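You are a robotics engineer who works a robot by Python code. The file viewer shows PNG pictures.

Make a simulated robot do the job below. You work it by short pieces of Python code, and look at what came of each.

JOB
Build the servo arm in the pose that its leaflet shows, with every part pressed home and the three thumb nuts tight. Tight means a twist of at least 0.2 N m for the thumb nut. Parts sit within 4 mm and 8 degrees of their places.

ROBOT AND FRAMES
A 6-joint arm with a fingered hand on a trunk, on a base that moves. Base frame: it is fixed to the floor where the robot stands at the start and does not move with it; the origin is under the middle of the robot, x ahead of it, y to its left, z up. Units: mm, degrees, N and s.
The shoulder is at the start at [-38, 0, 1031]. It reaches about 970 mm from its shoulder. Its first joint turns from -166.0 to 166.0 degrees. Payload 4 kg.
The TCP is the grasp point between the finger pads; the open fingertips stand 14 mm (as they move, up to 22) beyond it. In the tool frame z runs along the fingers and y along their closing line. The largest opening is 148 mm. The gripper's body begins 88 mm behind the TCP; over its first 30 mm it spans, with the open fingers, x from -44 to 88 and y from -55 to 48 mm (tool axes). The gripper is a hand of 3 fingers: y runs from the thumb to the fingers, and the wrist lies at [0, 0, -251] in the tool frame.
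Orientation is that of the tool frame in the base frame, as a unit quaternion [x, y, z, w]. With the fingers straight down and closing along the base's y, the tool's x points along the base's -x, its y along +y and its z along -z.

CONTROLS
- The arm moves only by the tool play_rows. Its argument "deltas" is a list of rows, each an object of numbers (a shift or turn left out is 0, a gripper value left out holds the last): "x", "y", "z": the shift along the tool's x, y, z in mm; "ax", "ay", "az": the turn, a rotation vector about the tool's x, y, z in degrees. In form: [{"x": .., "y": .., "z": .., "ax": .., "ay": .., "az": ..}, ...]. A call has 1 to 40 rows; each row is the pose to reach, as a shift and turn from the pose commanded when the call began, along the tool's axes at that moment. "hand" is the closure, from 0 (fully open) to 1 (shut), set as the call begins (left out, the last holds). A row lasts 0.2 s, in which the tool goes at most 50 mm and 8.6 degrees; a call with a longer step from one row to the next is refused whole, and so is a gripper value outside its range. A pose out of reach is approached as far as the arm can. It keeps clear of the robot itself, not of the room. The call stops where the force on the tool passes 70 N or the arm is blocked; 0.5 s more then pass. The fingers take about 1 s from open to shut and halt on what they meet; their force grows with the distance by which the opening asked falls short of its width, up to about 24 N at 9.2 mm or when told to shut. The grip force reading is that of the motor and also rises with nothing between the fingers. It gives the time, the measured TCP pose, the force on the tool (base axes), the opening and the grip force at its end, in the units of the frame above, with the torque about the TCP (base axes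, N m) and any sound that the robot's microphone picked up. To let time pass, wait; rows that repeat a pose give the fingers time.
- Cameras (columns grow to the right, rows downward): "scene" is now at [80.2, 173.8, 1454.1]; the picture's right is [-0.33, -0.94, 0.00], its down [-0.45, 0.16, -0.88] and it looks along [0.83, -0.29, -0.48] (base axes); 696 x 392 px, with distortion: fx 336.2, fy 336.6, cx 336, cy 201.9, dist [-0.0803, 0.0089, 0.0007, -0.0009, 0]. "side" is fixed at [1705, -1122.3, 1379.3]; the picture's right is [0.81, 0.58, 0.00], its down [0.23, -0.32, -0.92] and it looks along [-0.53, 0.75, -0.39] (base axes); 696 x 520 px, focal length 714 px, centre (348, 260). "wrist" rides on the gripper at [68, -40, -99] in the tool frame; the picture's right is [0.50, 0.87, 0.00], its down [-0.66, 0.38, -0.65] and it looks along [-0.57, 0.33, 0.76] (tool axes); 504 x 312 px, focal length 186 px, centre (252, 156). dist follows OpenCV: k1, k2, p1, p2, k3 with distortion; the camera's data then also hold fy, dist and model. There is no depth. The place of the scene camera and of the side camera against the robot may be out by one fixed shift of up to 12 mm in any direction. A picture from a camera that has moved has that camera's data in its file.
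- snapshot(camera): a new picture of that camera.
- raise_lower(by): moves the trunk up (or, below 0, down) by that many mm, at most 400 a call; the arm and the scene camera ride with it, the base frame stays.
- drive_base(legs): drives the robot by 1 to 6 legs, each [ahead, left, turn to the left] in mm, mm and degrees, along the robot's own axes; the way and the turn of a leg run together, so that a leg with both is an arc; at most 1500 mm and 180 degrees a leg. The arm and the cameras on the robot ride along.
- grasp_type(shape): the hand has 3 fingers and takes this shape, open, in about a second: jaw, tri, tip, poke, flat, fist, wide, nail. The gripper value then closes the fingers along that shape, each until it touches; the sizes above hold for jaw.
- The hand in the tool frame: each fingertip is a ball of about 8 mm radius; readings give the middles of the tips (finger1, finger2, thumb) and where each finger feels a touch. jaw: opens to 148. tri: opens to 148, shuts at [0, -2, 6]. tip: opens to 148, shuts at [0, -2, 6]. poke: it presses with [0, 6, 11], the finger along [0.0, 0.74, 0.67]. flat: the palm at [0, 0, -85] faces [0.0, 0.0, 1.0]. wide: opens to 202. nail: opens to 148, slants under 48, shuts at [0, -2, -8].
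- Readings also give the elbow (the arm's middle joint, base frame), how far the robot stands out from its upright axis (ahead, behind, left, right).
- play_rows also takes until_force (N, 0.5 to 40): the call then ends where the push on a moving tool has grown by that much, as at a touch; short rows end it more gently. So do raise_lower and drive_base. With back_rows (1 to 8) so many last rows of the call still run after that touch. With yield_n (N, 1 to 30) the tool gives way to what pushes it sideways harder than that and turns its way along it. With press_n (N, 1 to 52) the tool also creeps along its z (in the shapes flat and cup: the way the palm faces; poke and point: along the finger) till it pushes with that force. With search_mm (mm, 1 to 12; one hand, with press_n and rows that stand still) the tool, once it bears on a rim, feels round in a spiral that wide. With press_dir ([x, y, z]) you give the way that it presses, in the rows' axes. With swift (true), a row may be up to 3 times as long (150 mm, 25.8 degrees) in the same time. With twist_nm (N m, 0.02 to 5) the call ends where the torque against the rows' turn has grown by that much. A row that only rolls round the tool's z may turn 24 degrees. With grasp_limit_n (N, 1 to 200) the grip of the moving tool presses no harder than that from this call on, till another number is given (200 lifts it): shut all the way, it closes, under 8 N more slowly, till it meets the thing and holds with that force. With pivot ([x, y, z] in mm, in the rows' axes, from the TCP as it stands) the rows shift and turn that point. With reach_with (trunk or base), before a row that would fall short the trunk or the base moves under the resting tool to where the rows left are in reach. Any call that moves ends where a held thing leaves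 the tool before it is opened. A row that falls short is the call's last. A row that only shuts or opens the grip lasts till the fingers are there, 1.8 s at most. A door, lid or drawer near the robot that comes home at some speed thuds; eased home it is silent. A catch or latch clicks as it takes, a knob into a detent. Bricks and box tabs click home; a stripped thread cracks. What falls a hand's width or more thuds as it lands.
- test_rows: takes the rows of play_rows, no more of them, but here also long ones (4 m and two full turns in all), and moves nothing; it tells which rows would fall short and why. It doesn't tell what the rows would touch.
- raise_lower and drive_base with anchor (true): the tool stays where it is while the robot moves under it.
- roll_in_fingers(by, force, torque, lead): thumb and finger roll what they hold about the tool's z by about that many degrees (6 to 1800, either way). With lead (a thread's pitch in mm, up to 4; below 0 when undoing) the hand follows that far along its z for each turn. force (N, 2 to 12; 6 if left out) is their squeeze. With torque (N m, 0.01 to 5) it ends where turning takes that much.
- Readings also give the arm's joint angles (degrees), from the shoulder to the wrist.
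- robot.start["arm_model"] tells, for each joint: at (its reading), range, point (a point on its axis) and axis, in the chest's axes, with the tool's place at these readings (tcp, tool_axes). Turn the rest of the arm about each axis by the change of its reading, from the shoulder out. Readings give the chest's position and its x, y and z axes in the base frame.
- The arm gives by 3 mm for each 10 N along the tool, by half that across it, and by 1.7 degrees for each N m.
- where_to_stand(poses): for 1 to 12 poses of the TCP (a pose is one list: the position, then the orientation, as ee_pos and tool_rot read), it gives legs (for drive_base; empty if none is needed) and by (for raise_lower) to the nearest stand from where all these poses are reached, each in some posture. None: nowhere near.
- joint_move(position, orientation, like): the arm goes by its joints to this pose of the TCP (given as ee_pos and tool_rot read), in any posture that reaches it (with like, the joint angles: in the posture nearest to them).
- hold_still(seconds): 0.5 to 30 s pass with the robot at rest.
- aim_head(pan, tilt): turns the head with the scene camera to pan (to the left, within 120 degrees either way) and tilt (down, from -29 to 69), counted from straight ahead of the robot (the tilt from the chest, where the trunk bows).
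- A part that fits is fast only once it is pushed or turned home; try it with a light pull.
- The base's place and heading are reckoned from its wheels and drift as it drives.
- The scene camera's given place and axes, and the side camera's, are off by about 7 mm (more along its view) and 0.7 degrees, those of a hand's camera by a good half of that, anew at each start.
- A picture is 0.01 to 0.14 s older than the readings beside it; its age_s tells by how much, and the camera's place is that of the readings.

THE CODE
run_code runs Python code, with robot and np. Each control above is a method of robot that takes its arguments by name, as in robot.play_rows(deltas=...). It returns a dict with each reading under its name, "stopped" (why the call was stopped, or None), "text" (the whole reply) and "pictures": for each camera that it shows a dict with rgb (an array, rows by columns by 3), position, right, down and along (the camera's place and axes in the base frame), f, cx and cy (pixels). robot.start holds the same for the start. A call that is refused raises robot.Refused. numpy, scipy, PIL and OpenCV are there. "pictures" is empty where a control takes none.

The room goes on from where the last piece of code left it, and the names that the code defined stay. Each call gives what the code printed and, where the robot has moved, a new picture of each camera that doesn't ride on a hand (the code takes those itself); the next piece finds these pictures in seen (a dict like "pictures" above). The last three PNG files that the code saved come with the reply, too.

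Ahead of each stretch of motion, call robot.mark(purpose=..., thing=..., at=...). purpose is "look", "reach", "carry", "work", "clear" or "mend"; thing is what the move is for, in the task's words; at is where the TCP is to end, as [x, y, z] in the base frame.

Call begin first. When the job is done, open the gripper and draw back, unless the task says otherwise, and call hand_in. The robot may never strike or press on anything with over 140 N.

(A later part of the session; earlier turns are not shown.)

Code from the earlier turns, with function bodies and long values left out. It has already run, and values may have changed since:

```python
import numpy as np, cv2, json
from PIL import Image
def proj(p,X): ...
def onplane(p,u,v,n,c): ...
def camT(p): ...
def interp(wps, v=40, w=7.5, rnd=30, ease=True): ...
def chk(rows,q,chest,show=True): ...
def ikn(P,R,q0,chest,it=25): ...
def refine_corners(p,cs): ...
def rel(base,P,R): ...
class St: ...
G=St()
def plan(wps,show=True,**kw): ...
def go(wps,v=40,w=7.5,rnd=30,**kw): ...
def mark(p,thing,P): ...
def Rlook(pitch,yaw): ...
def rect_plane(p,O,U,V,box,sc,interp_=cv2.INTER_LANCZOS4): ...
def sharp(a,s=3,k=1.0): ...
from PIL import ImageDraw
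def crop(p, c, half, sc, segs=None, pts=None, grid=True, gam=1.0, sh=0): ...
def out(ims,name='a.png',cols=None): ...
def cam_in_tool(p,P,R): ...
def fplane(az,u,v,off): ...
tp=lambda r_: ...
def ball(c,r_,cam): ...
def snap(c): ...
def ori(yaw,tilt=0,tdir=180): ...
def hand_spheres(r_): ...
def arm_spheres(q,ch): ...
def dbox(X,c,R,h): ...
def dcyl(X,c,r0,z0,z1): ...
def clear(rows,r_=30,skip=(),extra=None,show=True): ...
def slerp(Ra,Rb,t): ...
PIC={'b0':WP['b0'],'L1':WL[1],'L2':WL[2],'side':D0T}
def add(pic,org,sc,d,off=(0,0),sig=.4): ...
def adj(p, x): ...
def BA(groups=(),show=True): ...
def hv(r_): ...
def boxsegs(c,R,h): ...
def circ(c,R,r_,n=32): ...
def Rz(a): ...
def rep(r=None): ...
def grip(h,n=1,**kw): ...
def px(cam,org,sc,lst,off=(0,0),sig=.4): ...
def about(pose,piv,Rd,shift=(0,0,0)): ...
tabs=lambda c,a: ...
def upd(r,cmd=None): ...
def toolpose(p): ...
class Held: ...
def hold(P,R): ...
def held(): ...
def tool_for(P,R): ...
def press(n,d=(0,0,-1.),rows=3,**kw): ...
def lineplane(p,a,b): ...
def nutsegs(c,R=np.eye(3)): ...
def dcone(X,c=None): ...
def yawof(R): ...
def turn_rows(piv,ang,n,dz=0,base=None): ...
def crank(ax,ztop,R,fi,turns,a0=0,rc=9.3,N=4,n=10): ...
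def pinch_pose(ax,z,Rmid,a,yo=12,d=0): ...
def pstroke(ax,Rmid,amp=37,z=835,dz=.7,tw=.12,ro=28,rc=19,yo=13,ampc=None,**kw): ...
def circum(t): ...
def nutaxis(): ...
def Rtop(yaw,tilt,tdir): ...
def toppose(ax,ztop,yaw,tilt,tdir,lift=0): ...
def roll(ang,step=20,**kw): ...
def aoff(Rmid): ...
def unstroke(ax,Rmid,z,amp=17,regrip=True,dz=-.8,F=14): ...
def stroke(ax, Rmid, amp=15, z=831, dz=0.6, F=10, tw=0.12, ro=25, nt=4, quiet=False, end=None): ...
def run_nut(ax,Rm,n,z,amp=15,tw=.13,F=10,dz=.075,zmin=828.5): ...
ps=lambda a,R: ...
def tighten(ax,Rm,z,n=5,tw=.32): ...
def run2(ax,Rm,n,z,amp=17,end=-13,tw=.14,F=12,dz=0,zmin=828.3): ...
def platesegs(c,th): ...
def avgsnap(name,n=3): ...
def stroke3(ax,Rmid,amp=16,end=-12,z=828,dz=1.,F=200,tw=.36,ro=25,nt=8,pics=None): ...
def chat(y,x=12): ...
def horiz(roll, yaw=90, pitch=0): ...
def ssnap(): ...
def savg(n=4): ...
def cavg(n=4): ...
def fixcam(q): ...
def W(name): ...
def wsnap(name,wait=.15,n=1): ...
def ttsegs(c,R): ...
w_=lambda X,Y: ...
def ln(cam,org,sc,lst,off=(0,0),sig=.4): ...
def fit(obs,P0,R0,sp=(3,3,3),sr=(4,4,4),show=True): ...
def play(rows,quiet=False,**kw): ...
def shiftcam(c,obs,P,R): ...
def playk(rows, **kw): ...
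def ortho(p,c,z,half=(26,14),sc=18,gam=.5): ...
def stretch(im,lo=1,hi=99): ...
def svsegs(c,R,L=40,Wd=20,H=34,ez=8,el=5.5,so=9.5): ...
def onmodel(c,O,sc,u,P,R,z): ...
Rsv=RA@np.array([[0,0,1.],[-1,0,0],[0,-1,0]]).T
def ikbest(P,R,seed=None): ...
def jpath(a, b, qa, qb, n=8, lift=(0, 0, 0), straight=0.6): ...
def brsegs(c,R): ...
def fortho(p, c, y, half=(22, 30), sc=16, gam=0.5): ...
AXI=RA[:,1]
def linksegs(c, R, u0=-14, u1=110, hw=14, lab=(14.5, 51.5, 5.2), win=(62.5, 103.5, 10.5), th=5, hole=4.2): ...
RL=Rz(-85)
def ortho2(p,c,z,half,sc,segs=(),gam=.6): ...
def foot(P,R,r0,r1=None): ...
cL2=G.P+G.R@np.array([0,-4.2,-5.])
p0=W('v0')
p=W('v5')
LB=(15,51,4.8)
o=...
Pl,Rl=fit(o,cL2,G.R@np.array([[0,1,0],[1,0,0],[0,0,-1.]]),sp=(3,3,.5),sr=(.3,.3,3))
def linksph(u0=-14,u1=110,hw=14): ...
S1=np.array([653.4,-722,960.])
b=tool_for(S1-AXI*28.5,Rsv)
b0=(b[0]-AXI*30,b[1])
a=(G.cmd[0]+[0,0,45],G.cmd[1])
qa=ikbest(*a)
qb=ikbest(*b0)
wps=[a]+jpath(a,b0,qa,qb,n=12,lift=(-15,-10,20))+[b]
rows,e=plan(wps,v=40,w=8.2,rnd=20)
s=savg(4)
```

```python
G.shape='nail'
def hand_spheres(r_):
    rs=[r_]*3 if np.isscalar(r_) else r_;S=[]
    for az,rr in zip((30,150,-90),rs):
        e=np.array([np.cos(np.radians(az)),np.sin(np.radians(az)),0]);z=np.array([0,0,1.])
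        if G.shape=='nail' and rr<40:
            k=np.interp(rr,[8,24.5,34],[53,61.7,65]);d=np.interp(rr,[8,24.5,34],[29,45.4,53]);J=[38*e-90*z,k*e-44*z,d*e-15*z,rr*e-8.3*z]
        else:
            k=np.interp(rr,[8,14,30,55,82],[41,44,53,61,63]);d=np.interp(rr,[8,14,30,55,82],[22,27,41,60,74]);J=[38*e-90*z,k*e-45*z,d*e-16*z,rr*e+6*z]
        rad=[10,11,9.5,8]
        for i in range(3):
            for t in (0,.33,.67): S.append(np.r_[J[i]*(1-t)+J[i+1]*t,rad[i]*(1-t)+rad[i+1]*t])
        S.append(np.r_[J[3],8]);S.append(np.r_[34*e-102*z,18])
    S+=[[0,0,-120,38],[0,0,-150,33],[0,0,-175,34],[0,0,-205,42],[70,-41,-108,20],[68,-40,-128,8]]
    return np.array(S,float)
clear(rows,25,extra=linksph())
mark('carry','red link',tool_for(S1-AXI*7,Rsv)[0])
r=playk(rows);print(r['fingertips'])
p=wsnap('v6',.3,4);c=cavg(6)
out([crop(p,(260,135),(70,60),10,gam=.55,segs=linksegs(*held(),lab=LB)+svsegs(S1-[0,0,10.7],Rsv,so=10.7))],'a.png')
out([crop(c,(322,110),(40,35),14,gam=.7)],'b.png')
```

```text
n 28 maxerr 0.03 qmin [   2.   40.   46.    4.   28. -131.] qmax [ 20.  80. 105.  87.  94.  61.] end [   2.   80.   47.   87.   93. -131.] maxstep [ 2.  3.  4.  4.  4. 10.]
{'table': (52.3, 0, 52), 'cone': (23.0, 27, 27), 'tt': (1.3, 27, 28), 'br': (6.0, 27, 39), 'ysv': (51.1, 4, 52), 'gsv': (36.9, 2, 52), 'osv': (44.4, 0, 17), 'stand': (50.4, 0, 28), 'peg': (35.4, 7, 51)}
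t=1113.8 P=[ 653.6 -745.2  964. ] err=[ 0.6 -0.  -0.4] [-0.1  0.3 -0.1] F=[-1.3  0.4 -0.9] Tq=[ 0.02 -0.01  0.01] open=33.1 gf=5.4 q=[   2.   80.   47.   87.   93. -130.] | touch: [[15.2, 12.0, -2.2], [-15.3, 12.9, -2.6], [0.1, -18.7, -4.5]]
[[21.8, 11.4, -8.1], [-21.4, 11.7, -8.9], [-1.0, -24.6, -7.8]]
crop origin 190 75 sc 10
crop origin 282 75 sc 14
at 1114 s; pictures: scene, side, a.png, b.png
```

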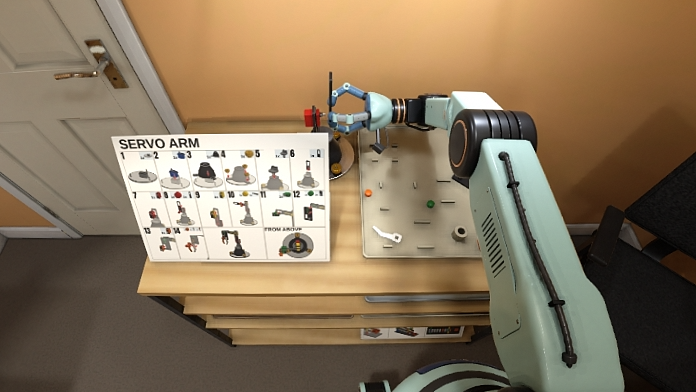

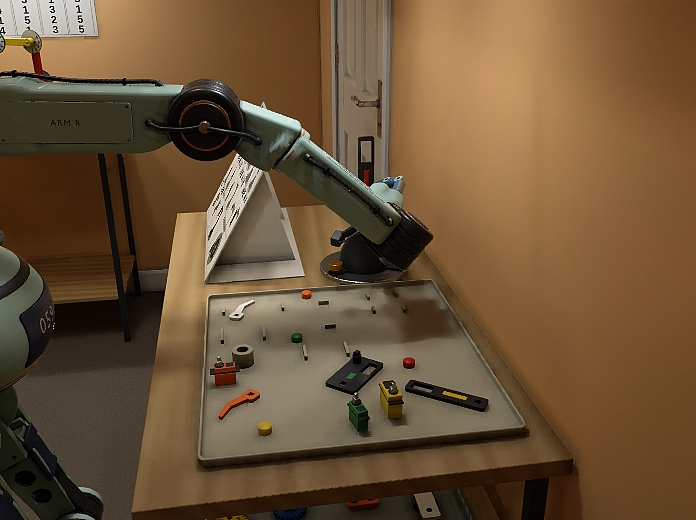

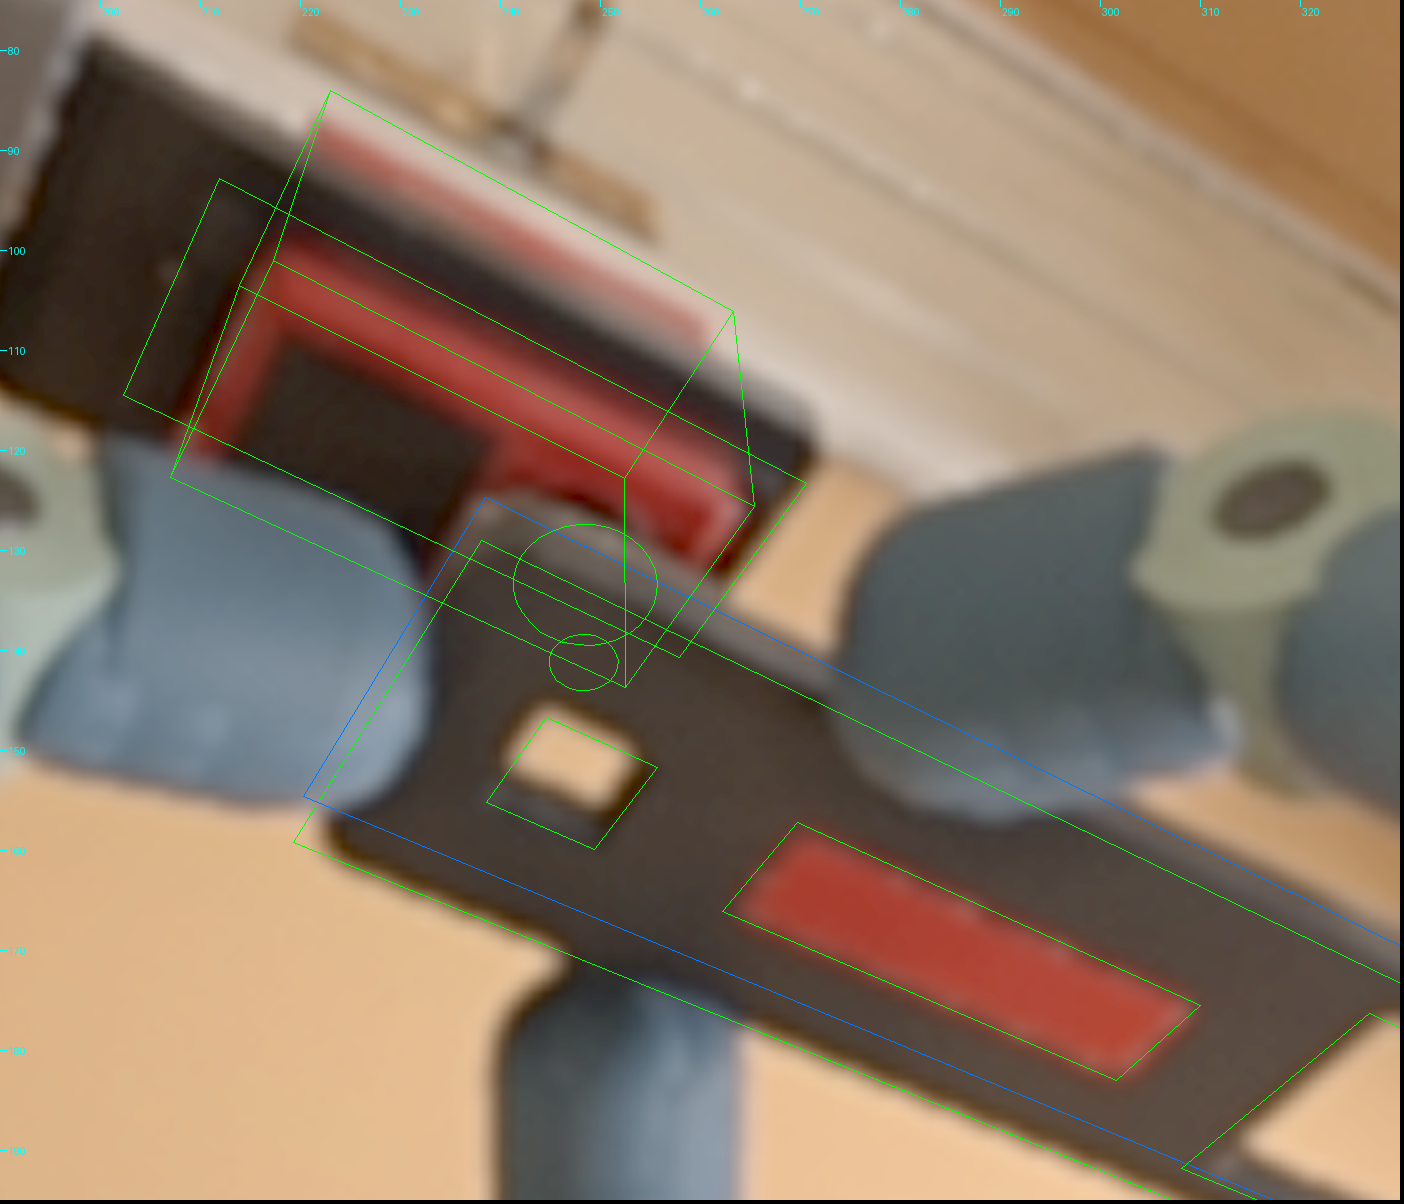

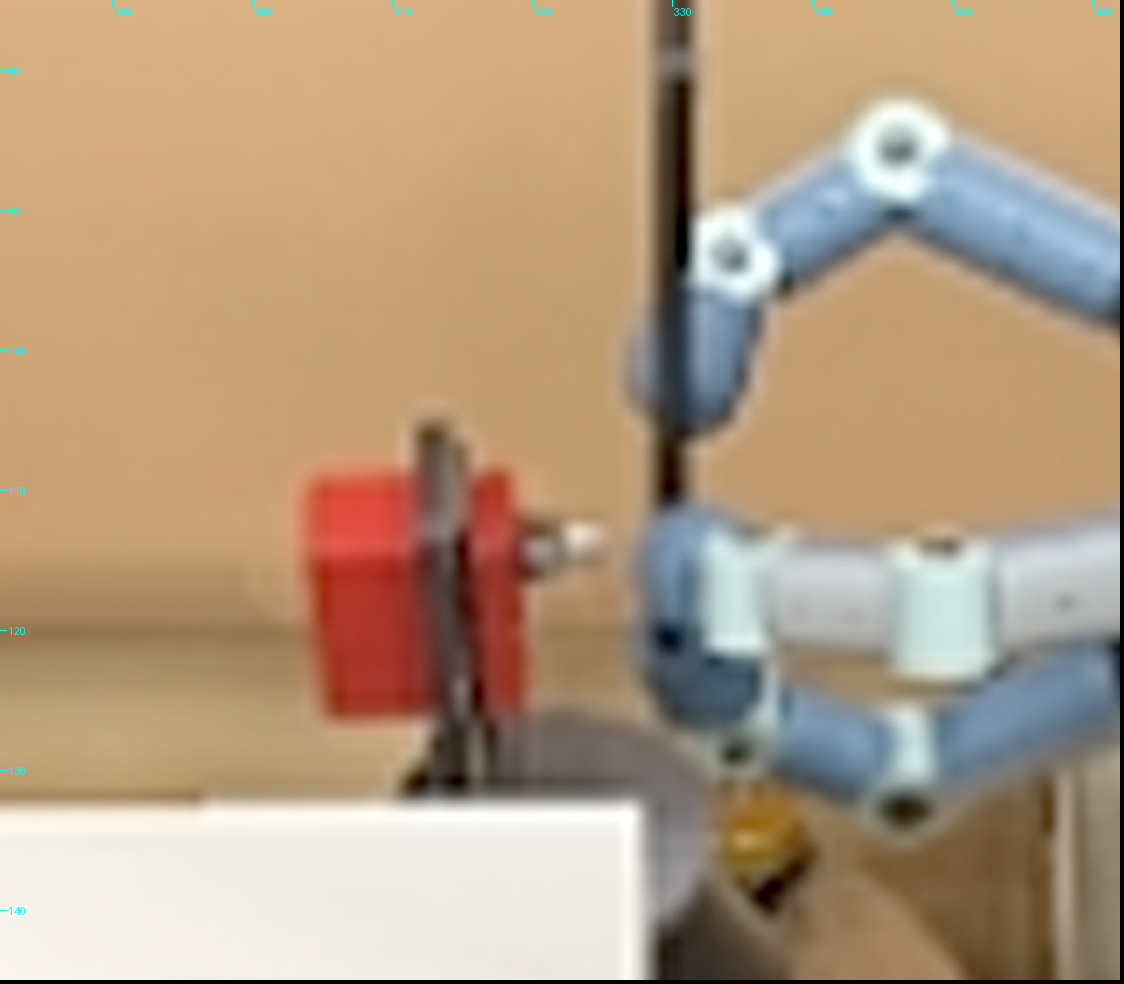

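```python
def fo2(p,c,y,half,sc,segs=(),gam=.5):
    im=Image.fromarray(fortho(p,c,y,half,sc,gam));d=ImageDraw.Draw(im)
    for sg in segs:
        col=(0,255,0)
        if isinstance(sg,tuple): sg,col=sg
        d.line([((q[0]-c[0]+half[0])*sc,(c[1]+half[1]-q[2])*sc) for q in sg],fill=col)
    return np.array(im)
def svtop(S,R,so=10.7,L=40,Wd=20,lab=(-17,1.1,7.5)):
    c=S-R[:,0]*so
    rc=lambda a,b,h:np.array([c+R@[u,v,0] for u,v in [(a,-h),(b,-h),(b,h),(a,h),(a,-h)]])
    return [rc(-L/2,L/2,Wd/2),rc(*lab),circ(S,R,6.5)]
Pl,Rl=held();print(Pl)
out([fo2(p,(653.5,955),-722,(22,30),16,svtop(S1,Rsv)),fo2(p,(653.5,975),Pl[1],(22,40),12,linksegs(Pl,Rl,lab=LB)[:4]),fo2(W('u0'),(653.5,955),-722,(22,30),16,svtop(S1,Rsv))],'a.png')
s=savg(6);out([crop(s,Pl+[0,0,70],(25,35),16,gam=.6,segs=linksegs(Pl,Rl,lab=LB))],'b.png')
```

```text
[ 654.42 -750.56  959.57]
crop origin 342 123 sc 16
at 1114 s; pictures: a.png, b.png
```

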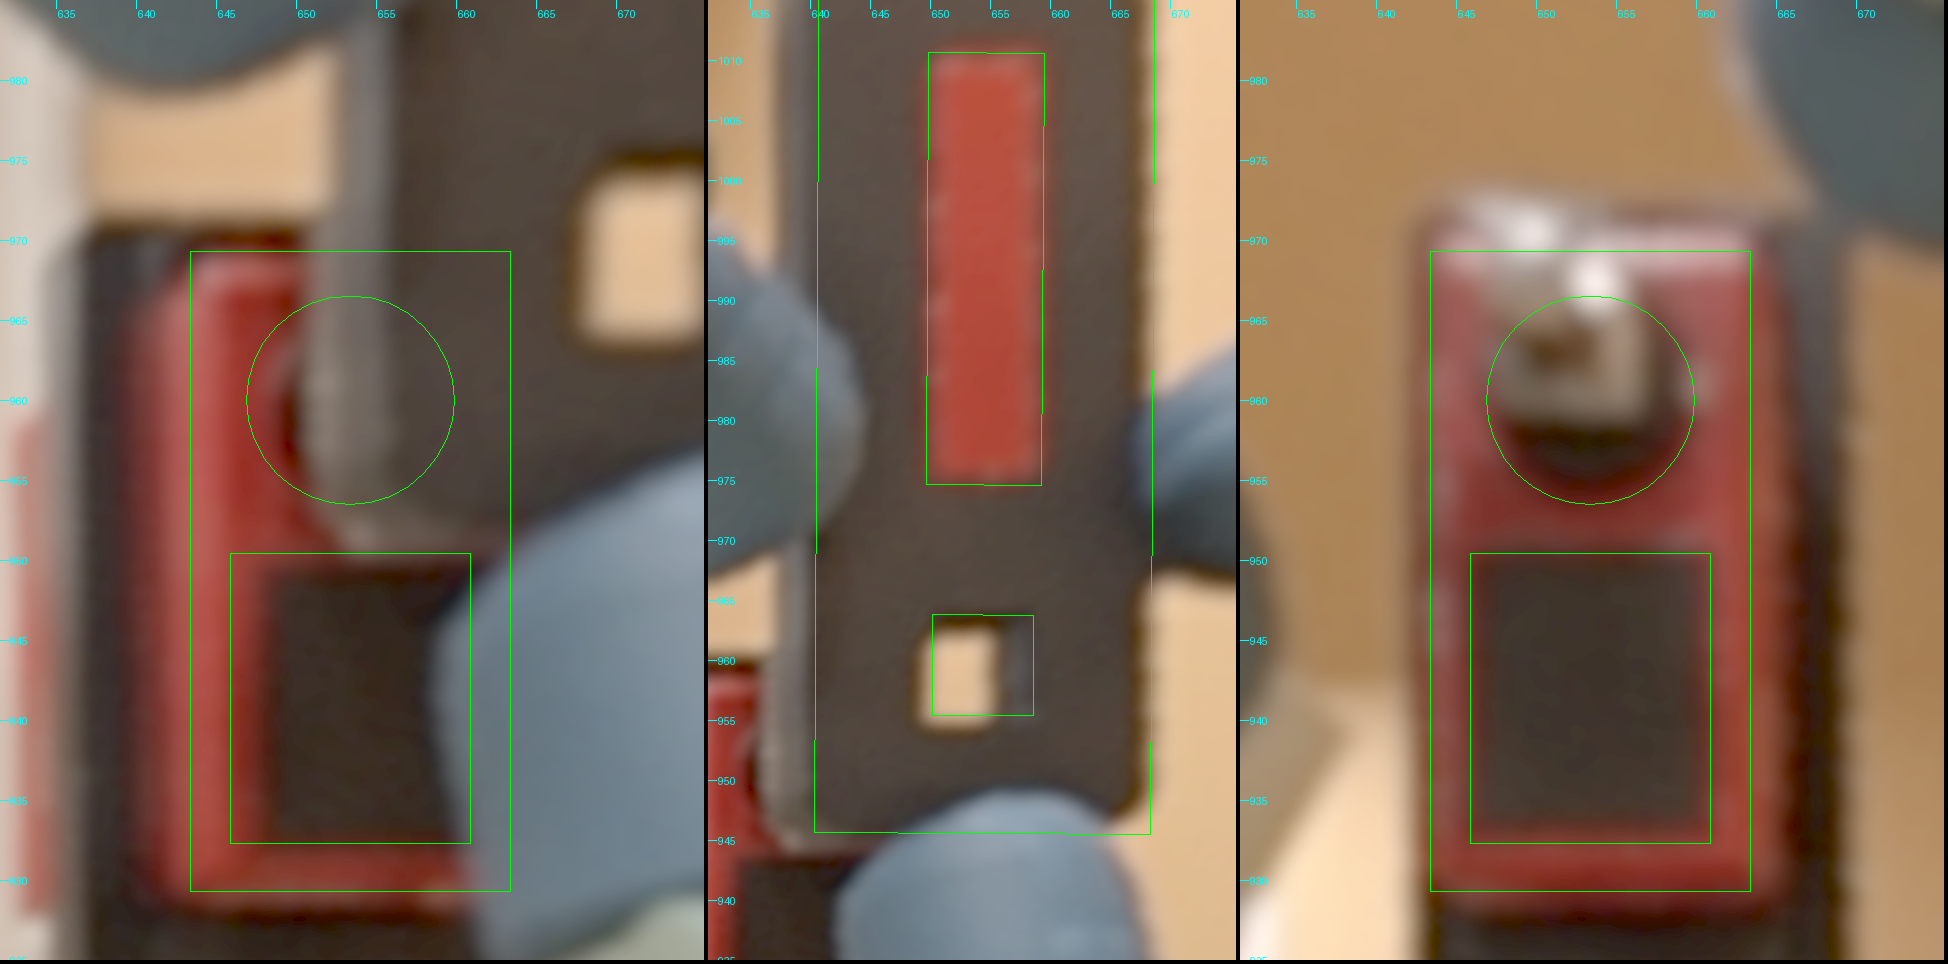

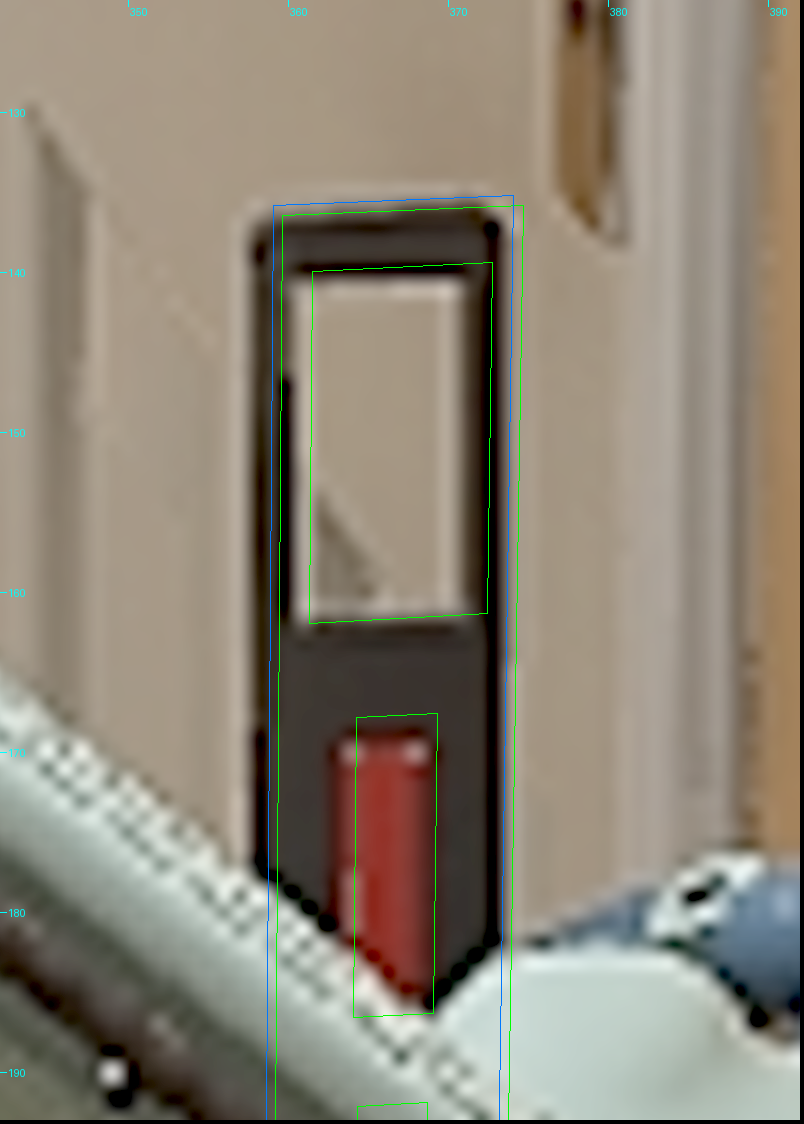

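```python
P0=G.cmd[0]+np.array([1.8,0,1.2]);R0=G.cmd[1]
rows=[(P0+AXI*k,R0) for k in (2,4,6,8,10,11.5,13,14.5)]
r=playk(rows,until_force=2);print(r['fingertips'])
p=wsnap('v7',.3,4);c=cavg(6);Pl,Rl=held()
out([crop(p,(252,140),(40,35),14,gam=.55),crop(c,(322,110),(25,35),14,gam=.7)],'a.png')
out([fo2(p,(653.5,955),-722,(22,30),16,svtop(S1,Rsv)),fo2(p,(653.5,960),Pl[1],(22,30),16,linksegs(Pl,Rl,lab=LB)[:4])],'b.png')
```

```text
t=1115.8 P=[ 655.3 -731.2  963.7] err=[ 0.8 -0.6 -1.9] [-0.2  0.4  0. ] F=[ 0.   0.1 -0.6] Tq=[0.   0.03 0.03] open=33.1 gf=4.6 q=[   1.   80.   46.   88.   92. -130.] | touch: [[15.3, 12.5, -2.0], [-15.4, 12.7, -1.4], [-0.1, -17.6, -4.6]]
[[21.8, 11.4, -8.1], [-21.4, 11.7, -8.9], [-1.0, -24.6, -7.8]]
crop origin 212 105 sc 14
crop origin 297 75 sc 14
at 1116 s; pictures: scene, side, a.png, b.png
```

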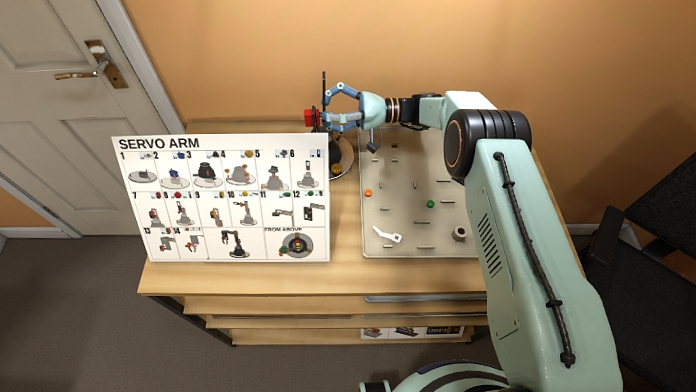

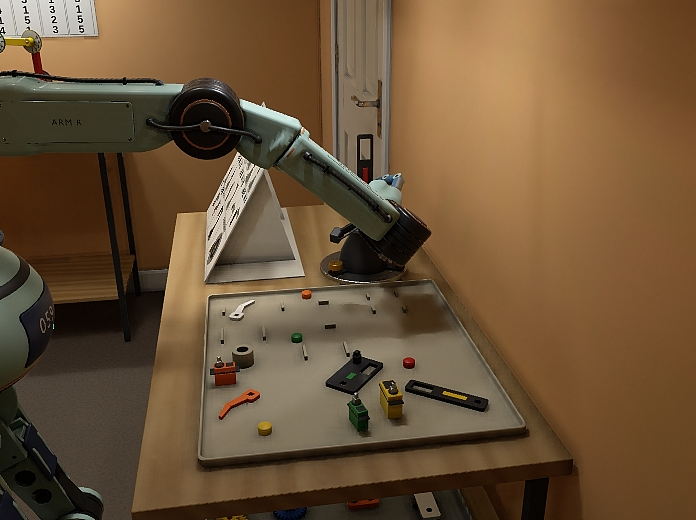

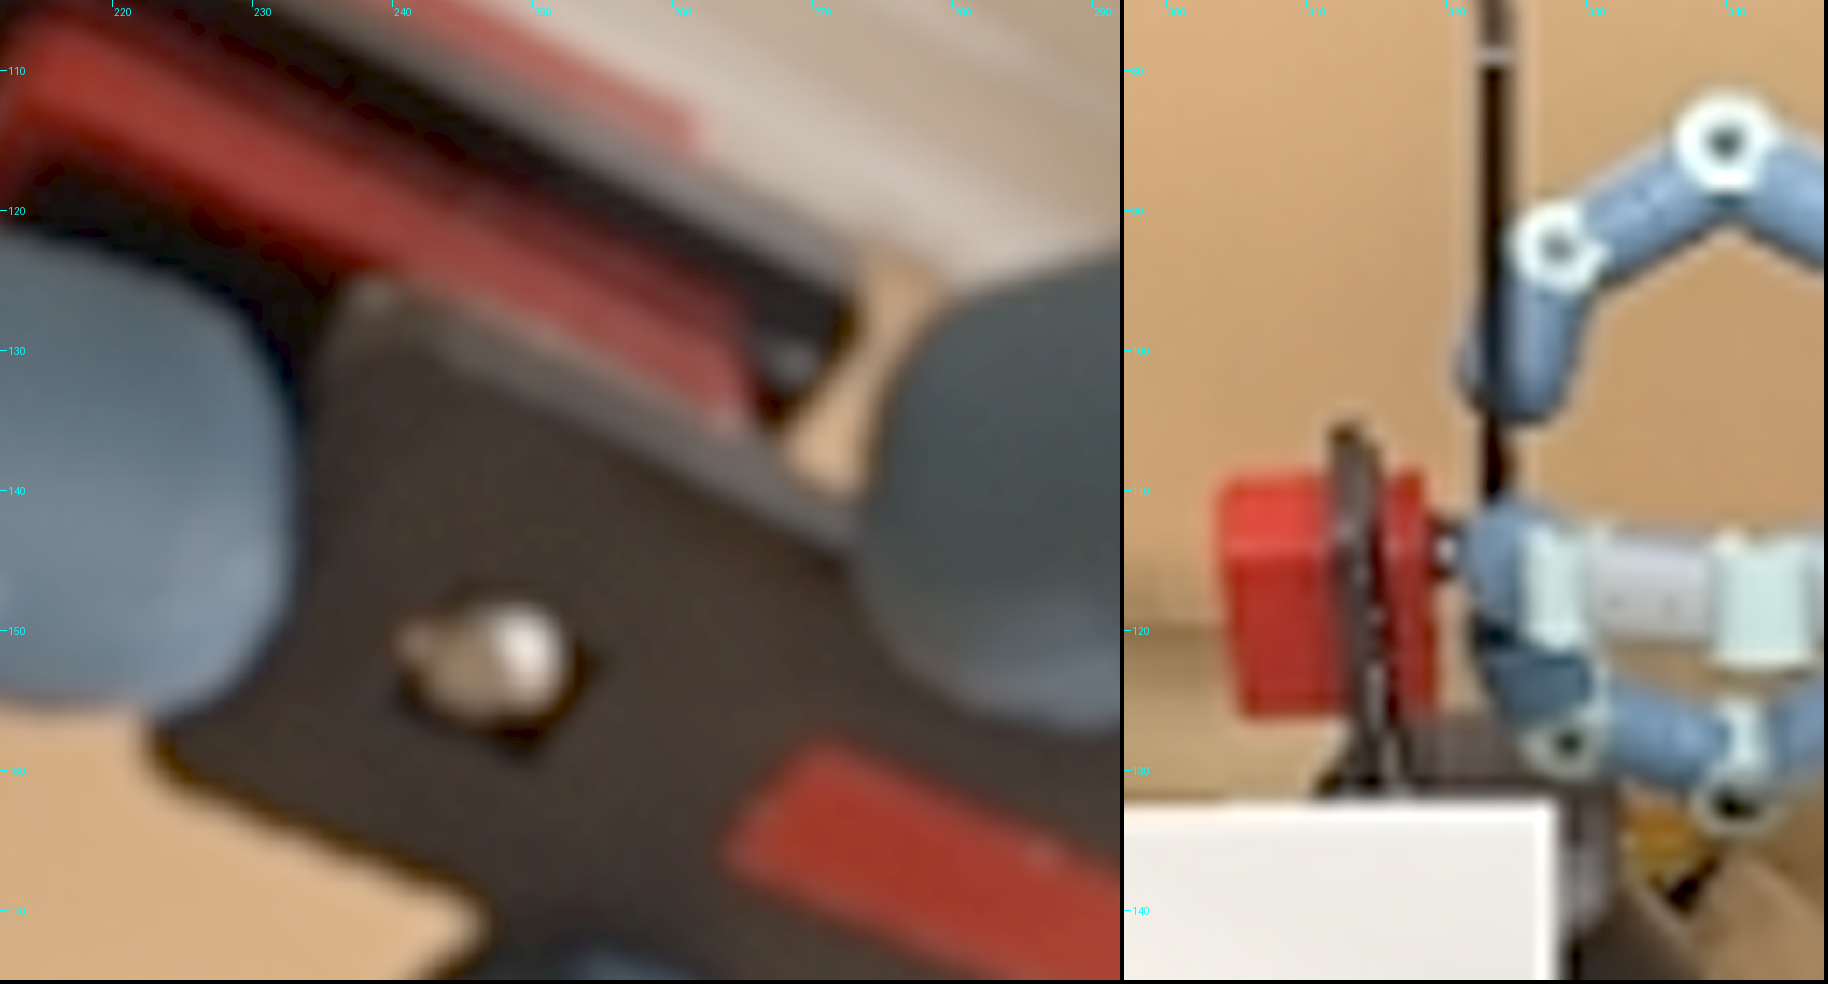

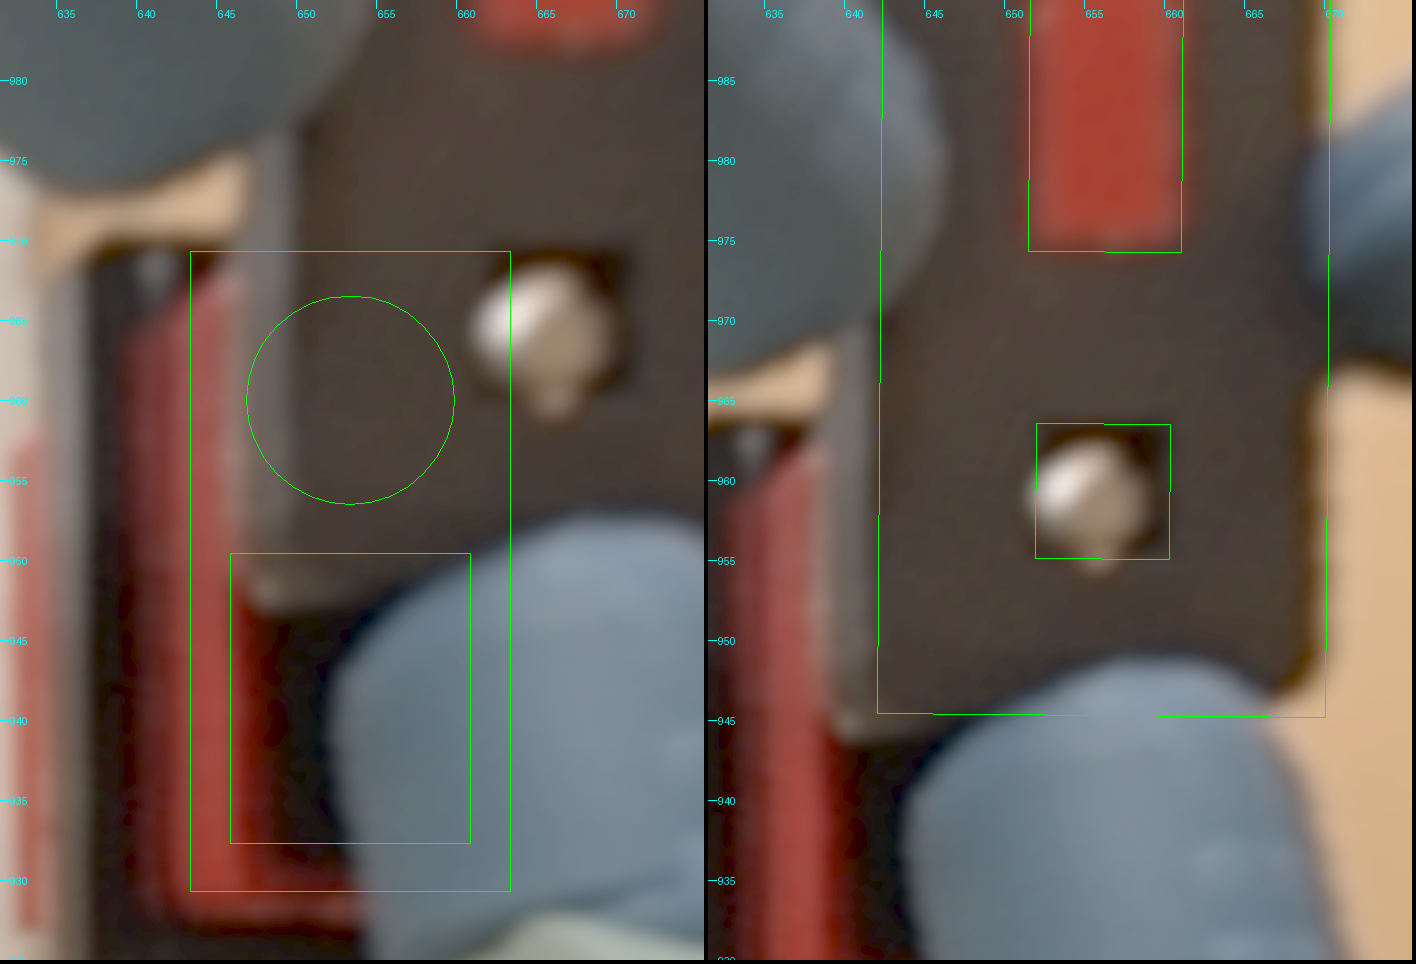

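```python
mark('work','red link',G.cmd[0]+AXI*8.5)
P0=G.cmd[0].copy();R0=G.cmd[1]
rows=[(P0+AXI*k,R0) for k in np.arange(1,11.6,1.5)]
r=playk(rows,until_force=3);print(r['fingertips'],r.get('sound'),r.get('sounds'))
p=wsnap('v8',.3,4);c=cavg(6);Pl,Rl=held()
out([crop(p,(252,140),(40,35),14,gam=.55),crop(c,(322,110),(25,35),14,gam=.7)],'a.png')
```

```text
t=1117.8 P=[ 654.6 -723.5  965.8] err=[0. 0. 0.] [0. 0. 0.] F=[-0.7 -2.1 -1. ] Tq=[ 0.01 -0.01 -0.02] open=34.0 gf=5.2 q=[   0.   80.   46.   88.   92. -130.] | touch: [[16.0, 12.7, -2.4], [-15.0, 11.4, -4.5], [0.4, -17.6, -6.9]] | stopped in row 8: the force on the tool changed by as much as was asked; the commanded pose now lies on the row's line, as far along as the tool got
[[21.4, 12.2, -8.9], [-20.9, 11.4, -8.9], [-1.0, -24.6, -7.8]] None None
crop origin 212 105 sc 14
crop origin 297 75 sc 14
at 1118 s; pictures: scene, side, a.png
```

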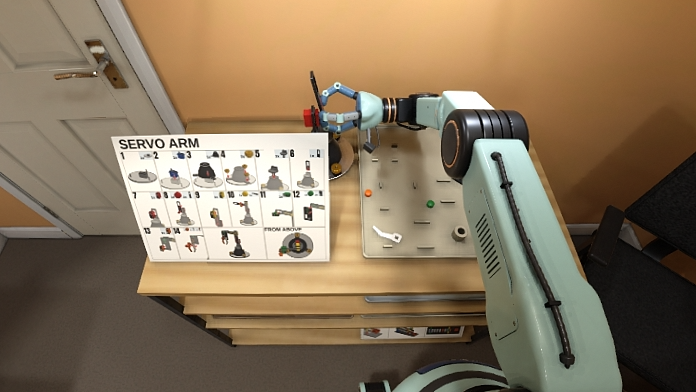

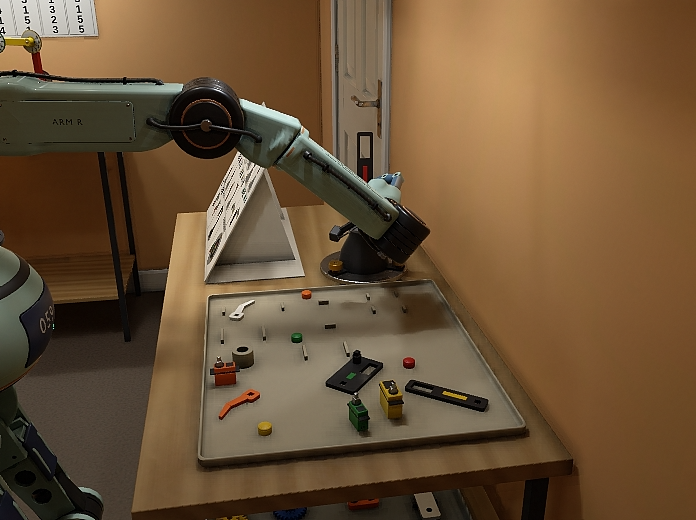

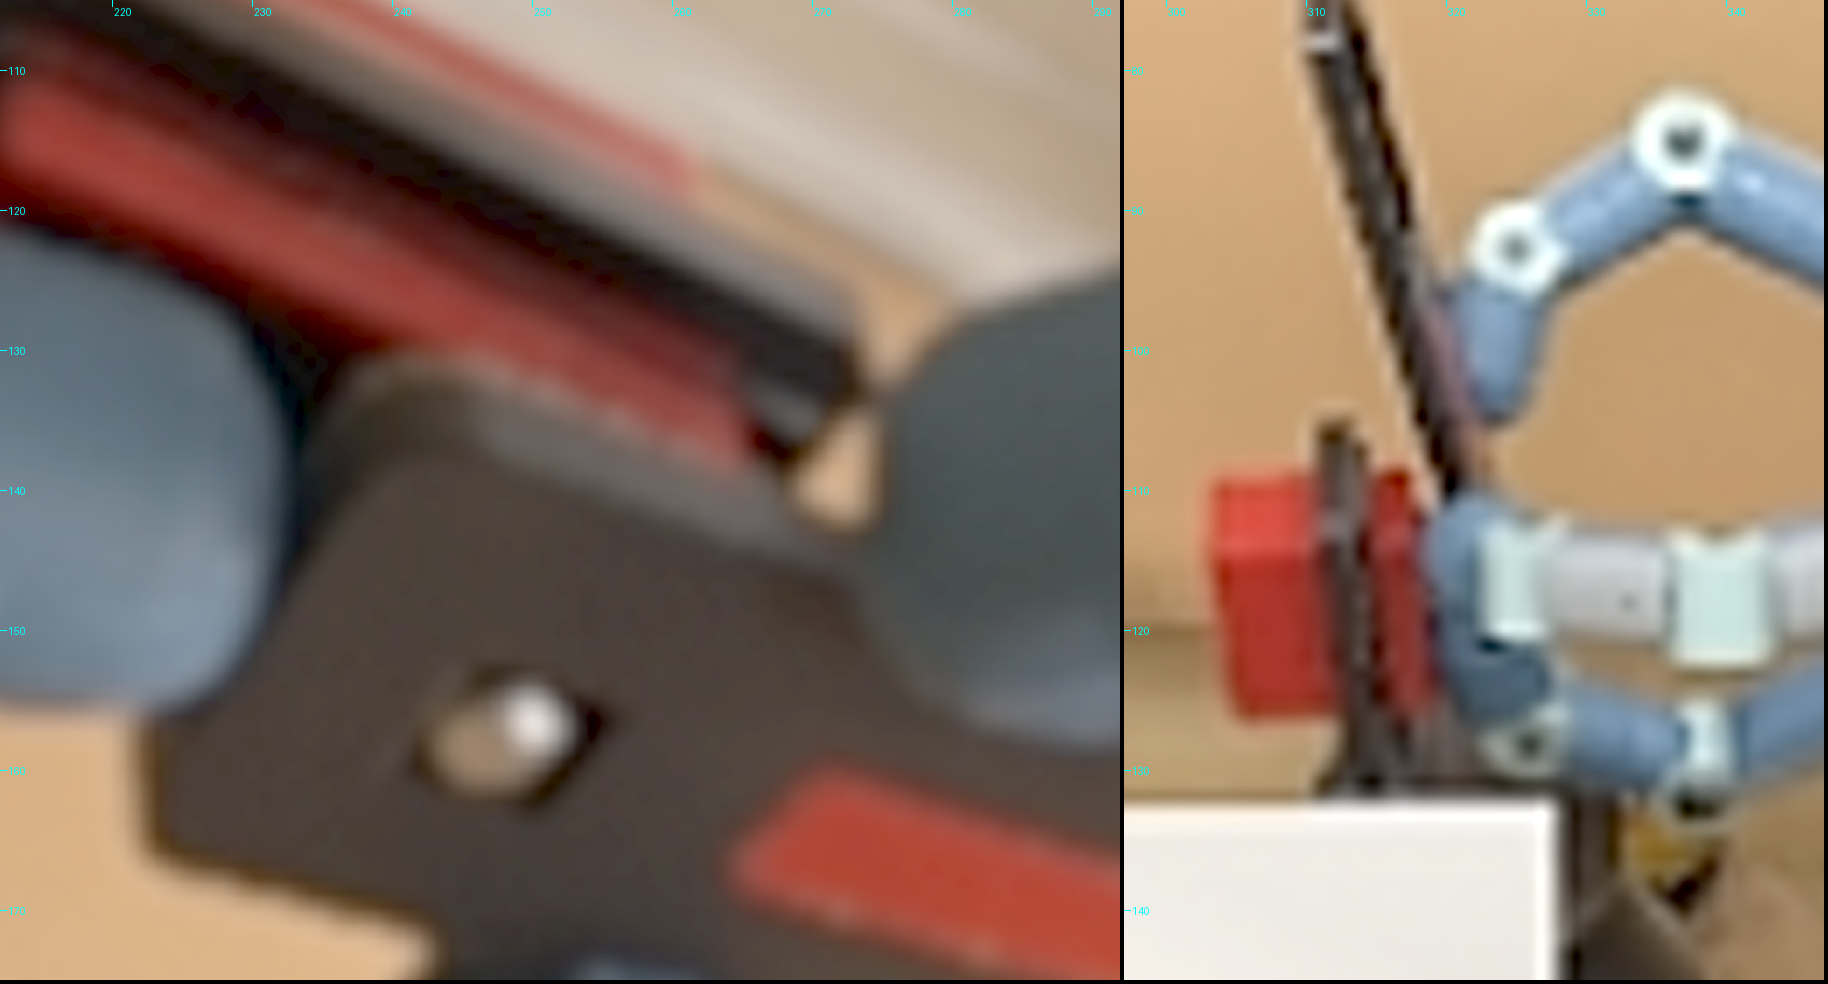

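```python
p=W('v8')
out([crop(p,(285,160),(95,60),9,gam=.55)],'a.png')
p0=W('v0')
ims=[ortho(p0,(594,-1232),z,(16,16),18,gam=.7) for z in (838.8,840.8,846.3)]
ims+=[ortho(p0,(594,-1232),z,(16,16),18,gam=.7) for z in (850,854.3)]+[ortho(p0,(536,-1146),809.8,(16,16),18,gam=.7)]
out(ims,'b.png',cols=3)
print([ (k,proj(W(k),np.array([597,-1224,845.]))[0].round()) for k in PIC if k[0] in 'sv'])
```

```text
crop origin 190 100 sc 9
Traceback (most recent call last):
  File "code198", line 7, in <module>
    print([ (k,proj(W(k),np.array([597,-1224,845.]))[0].round()) for k in PIC if k[0] in 'sv'])
                    ~^^^
  File "code114", line 8, in W
    def W(name): return adj(fixcam(PIC[name]),CAL.w)
                            ~~~~~~^^^^^^^^^^^
  File "code114", line 7, in fixcam
    q=dict(q);q['rep']=q['position'];q['position']=q['P']+q['R']@MNT;q['right'],q['down'],q['along']=(q['R']@MNR).T;return q
                                                   ~^^^^^
KeyError: 'P'
at 1118 s; pictures: a.png, b.png
```

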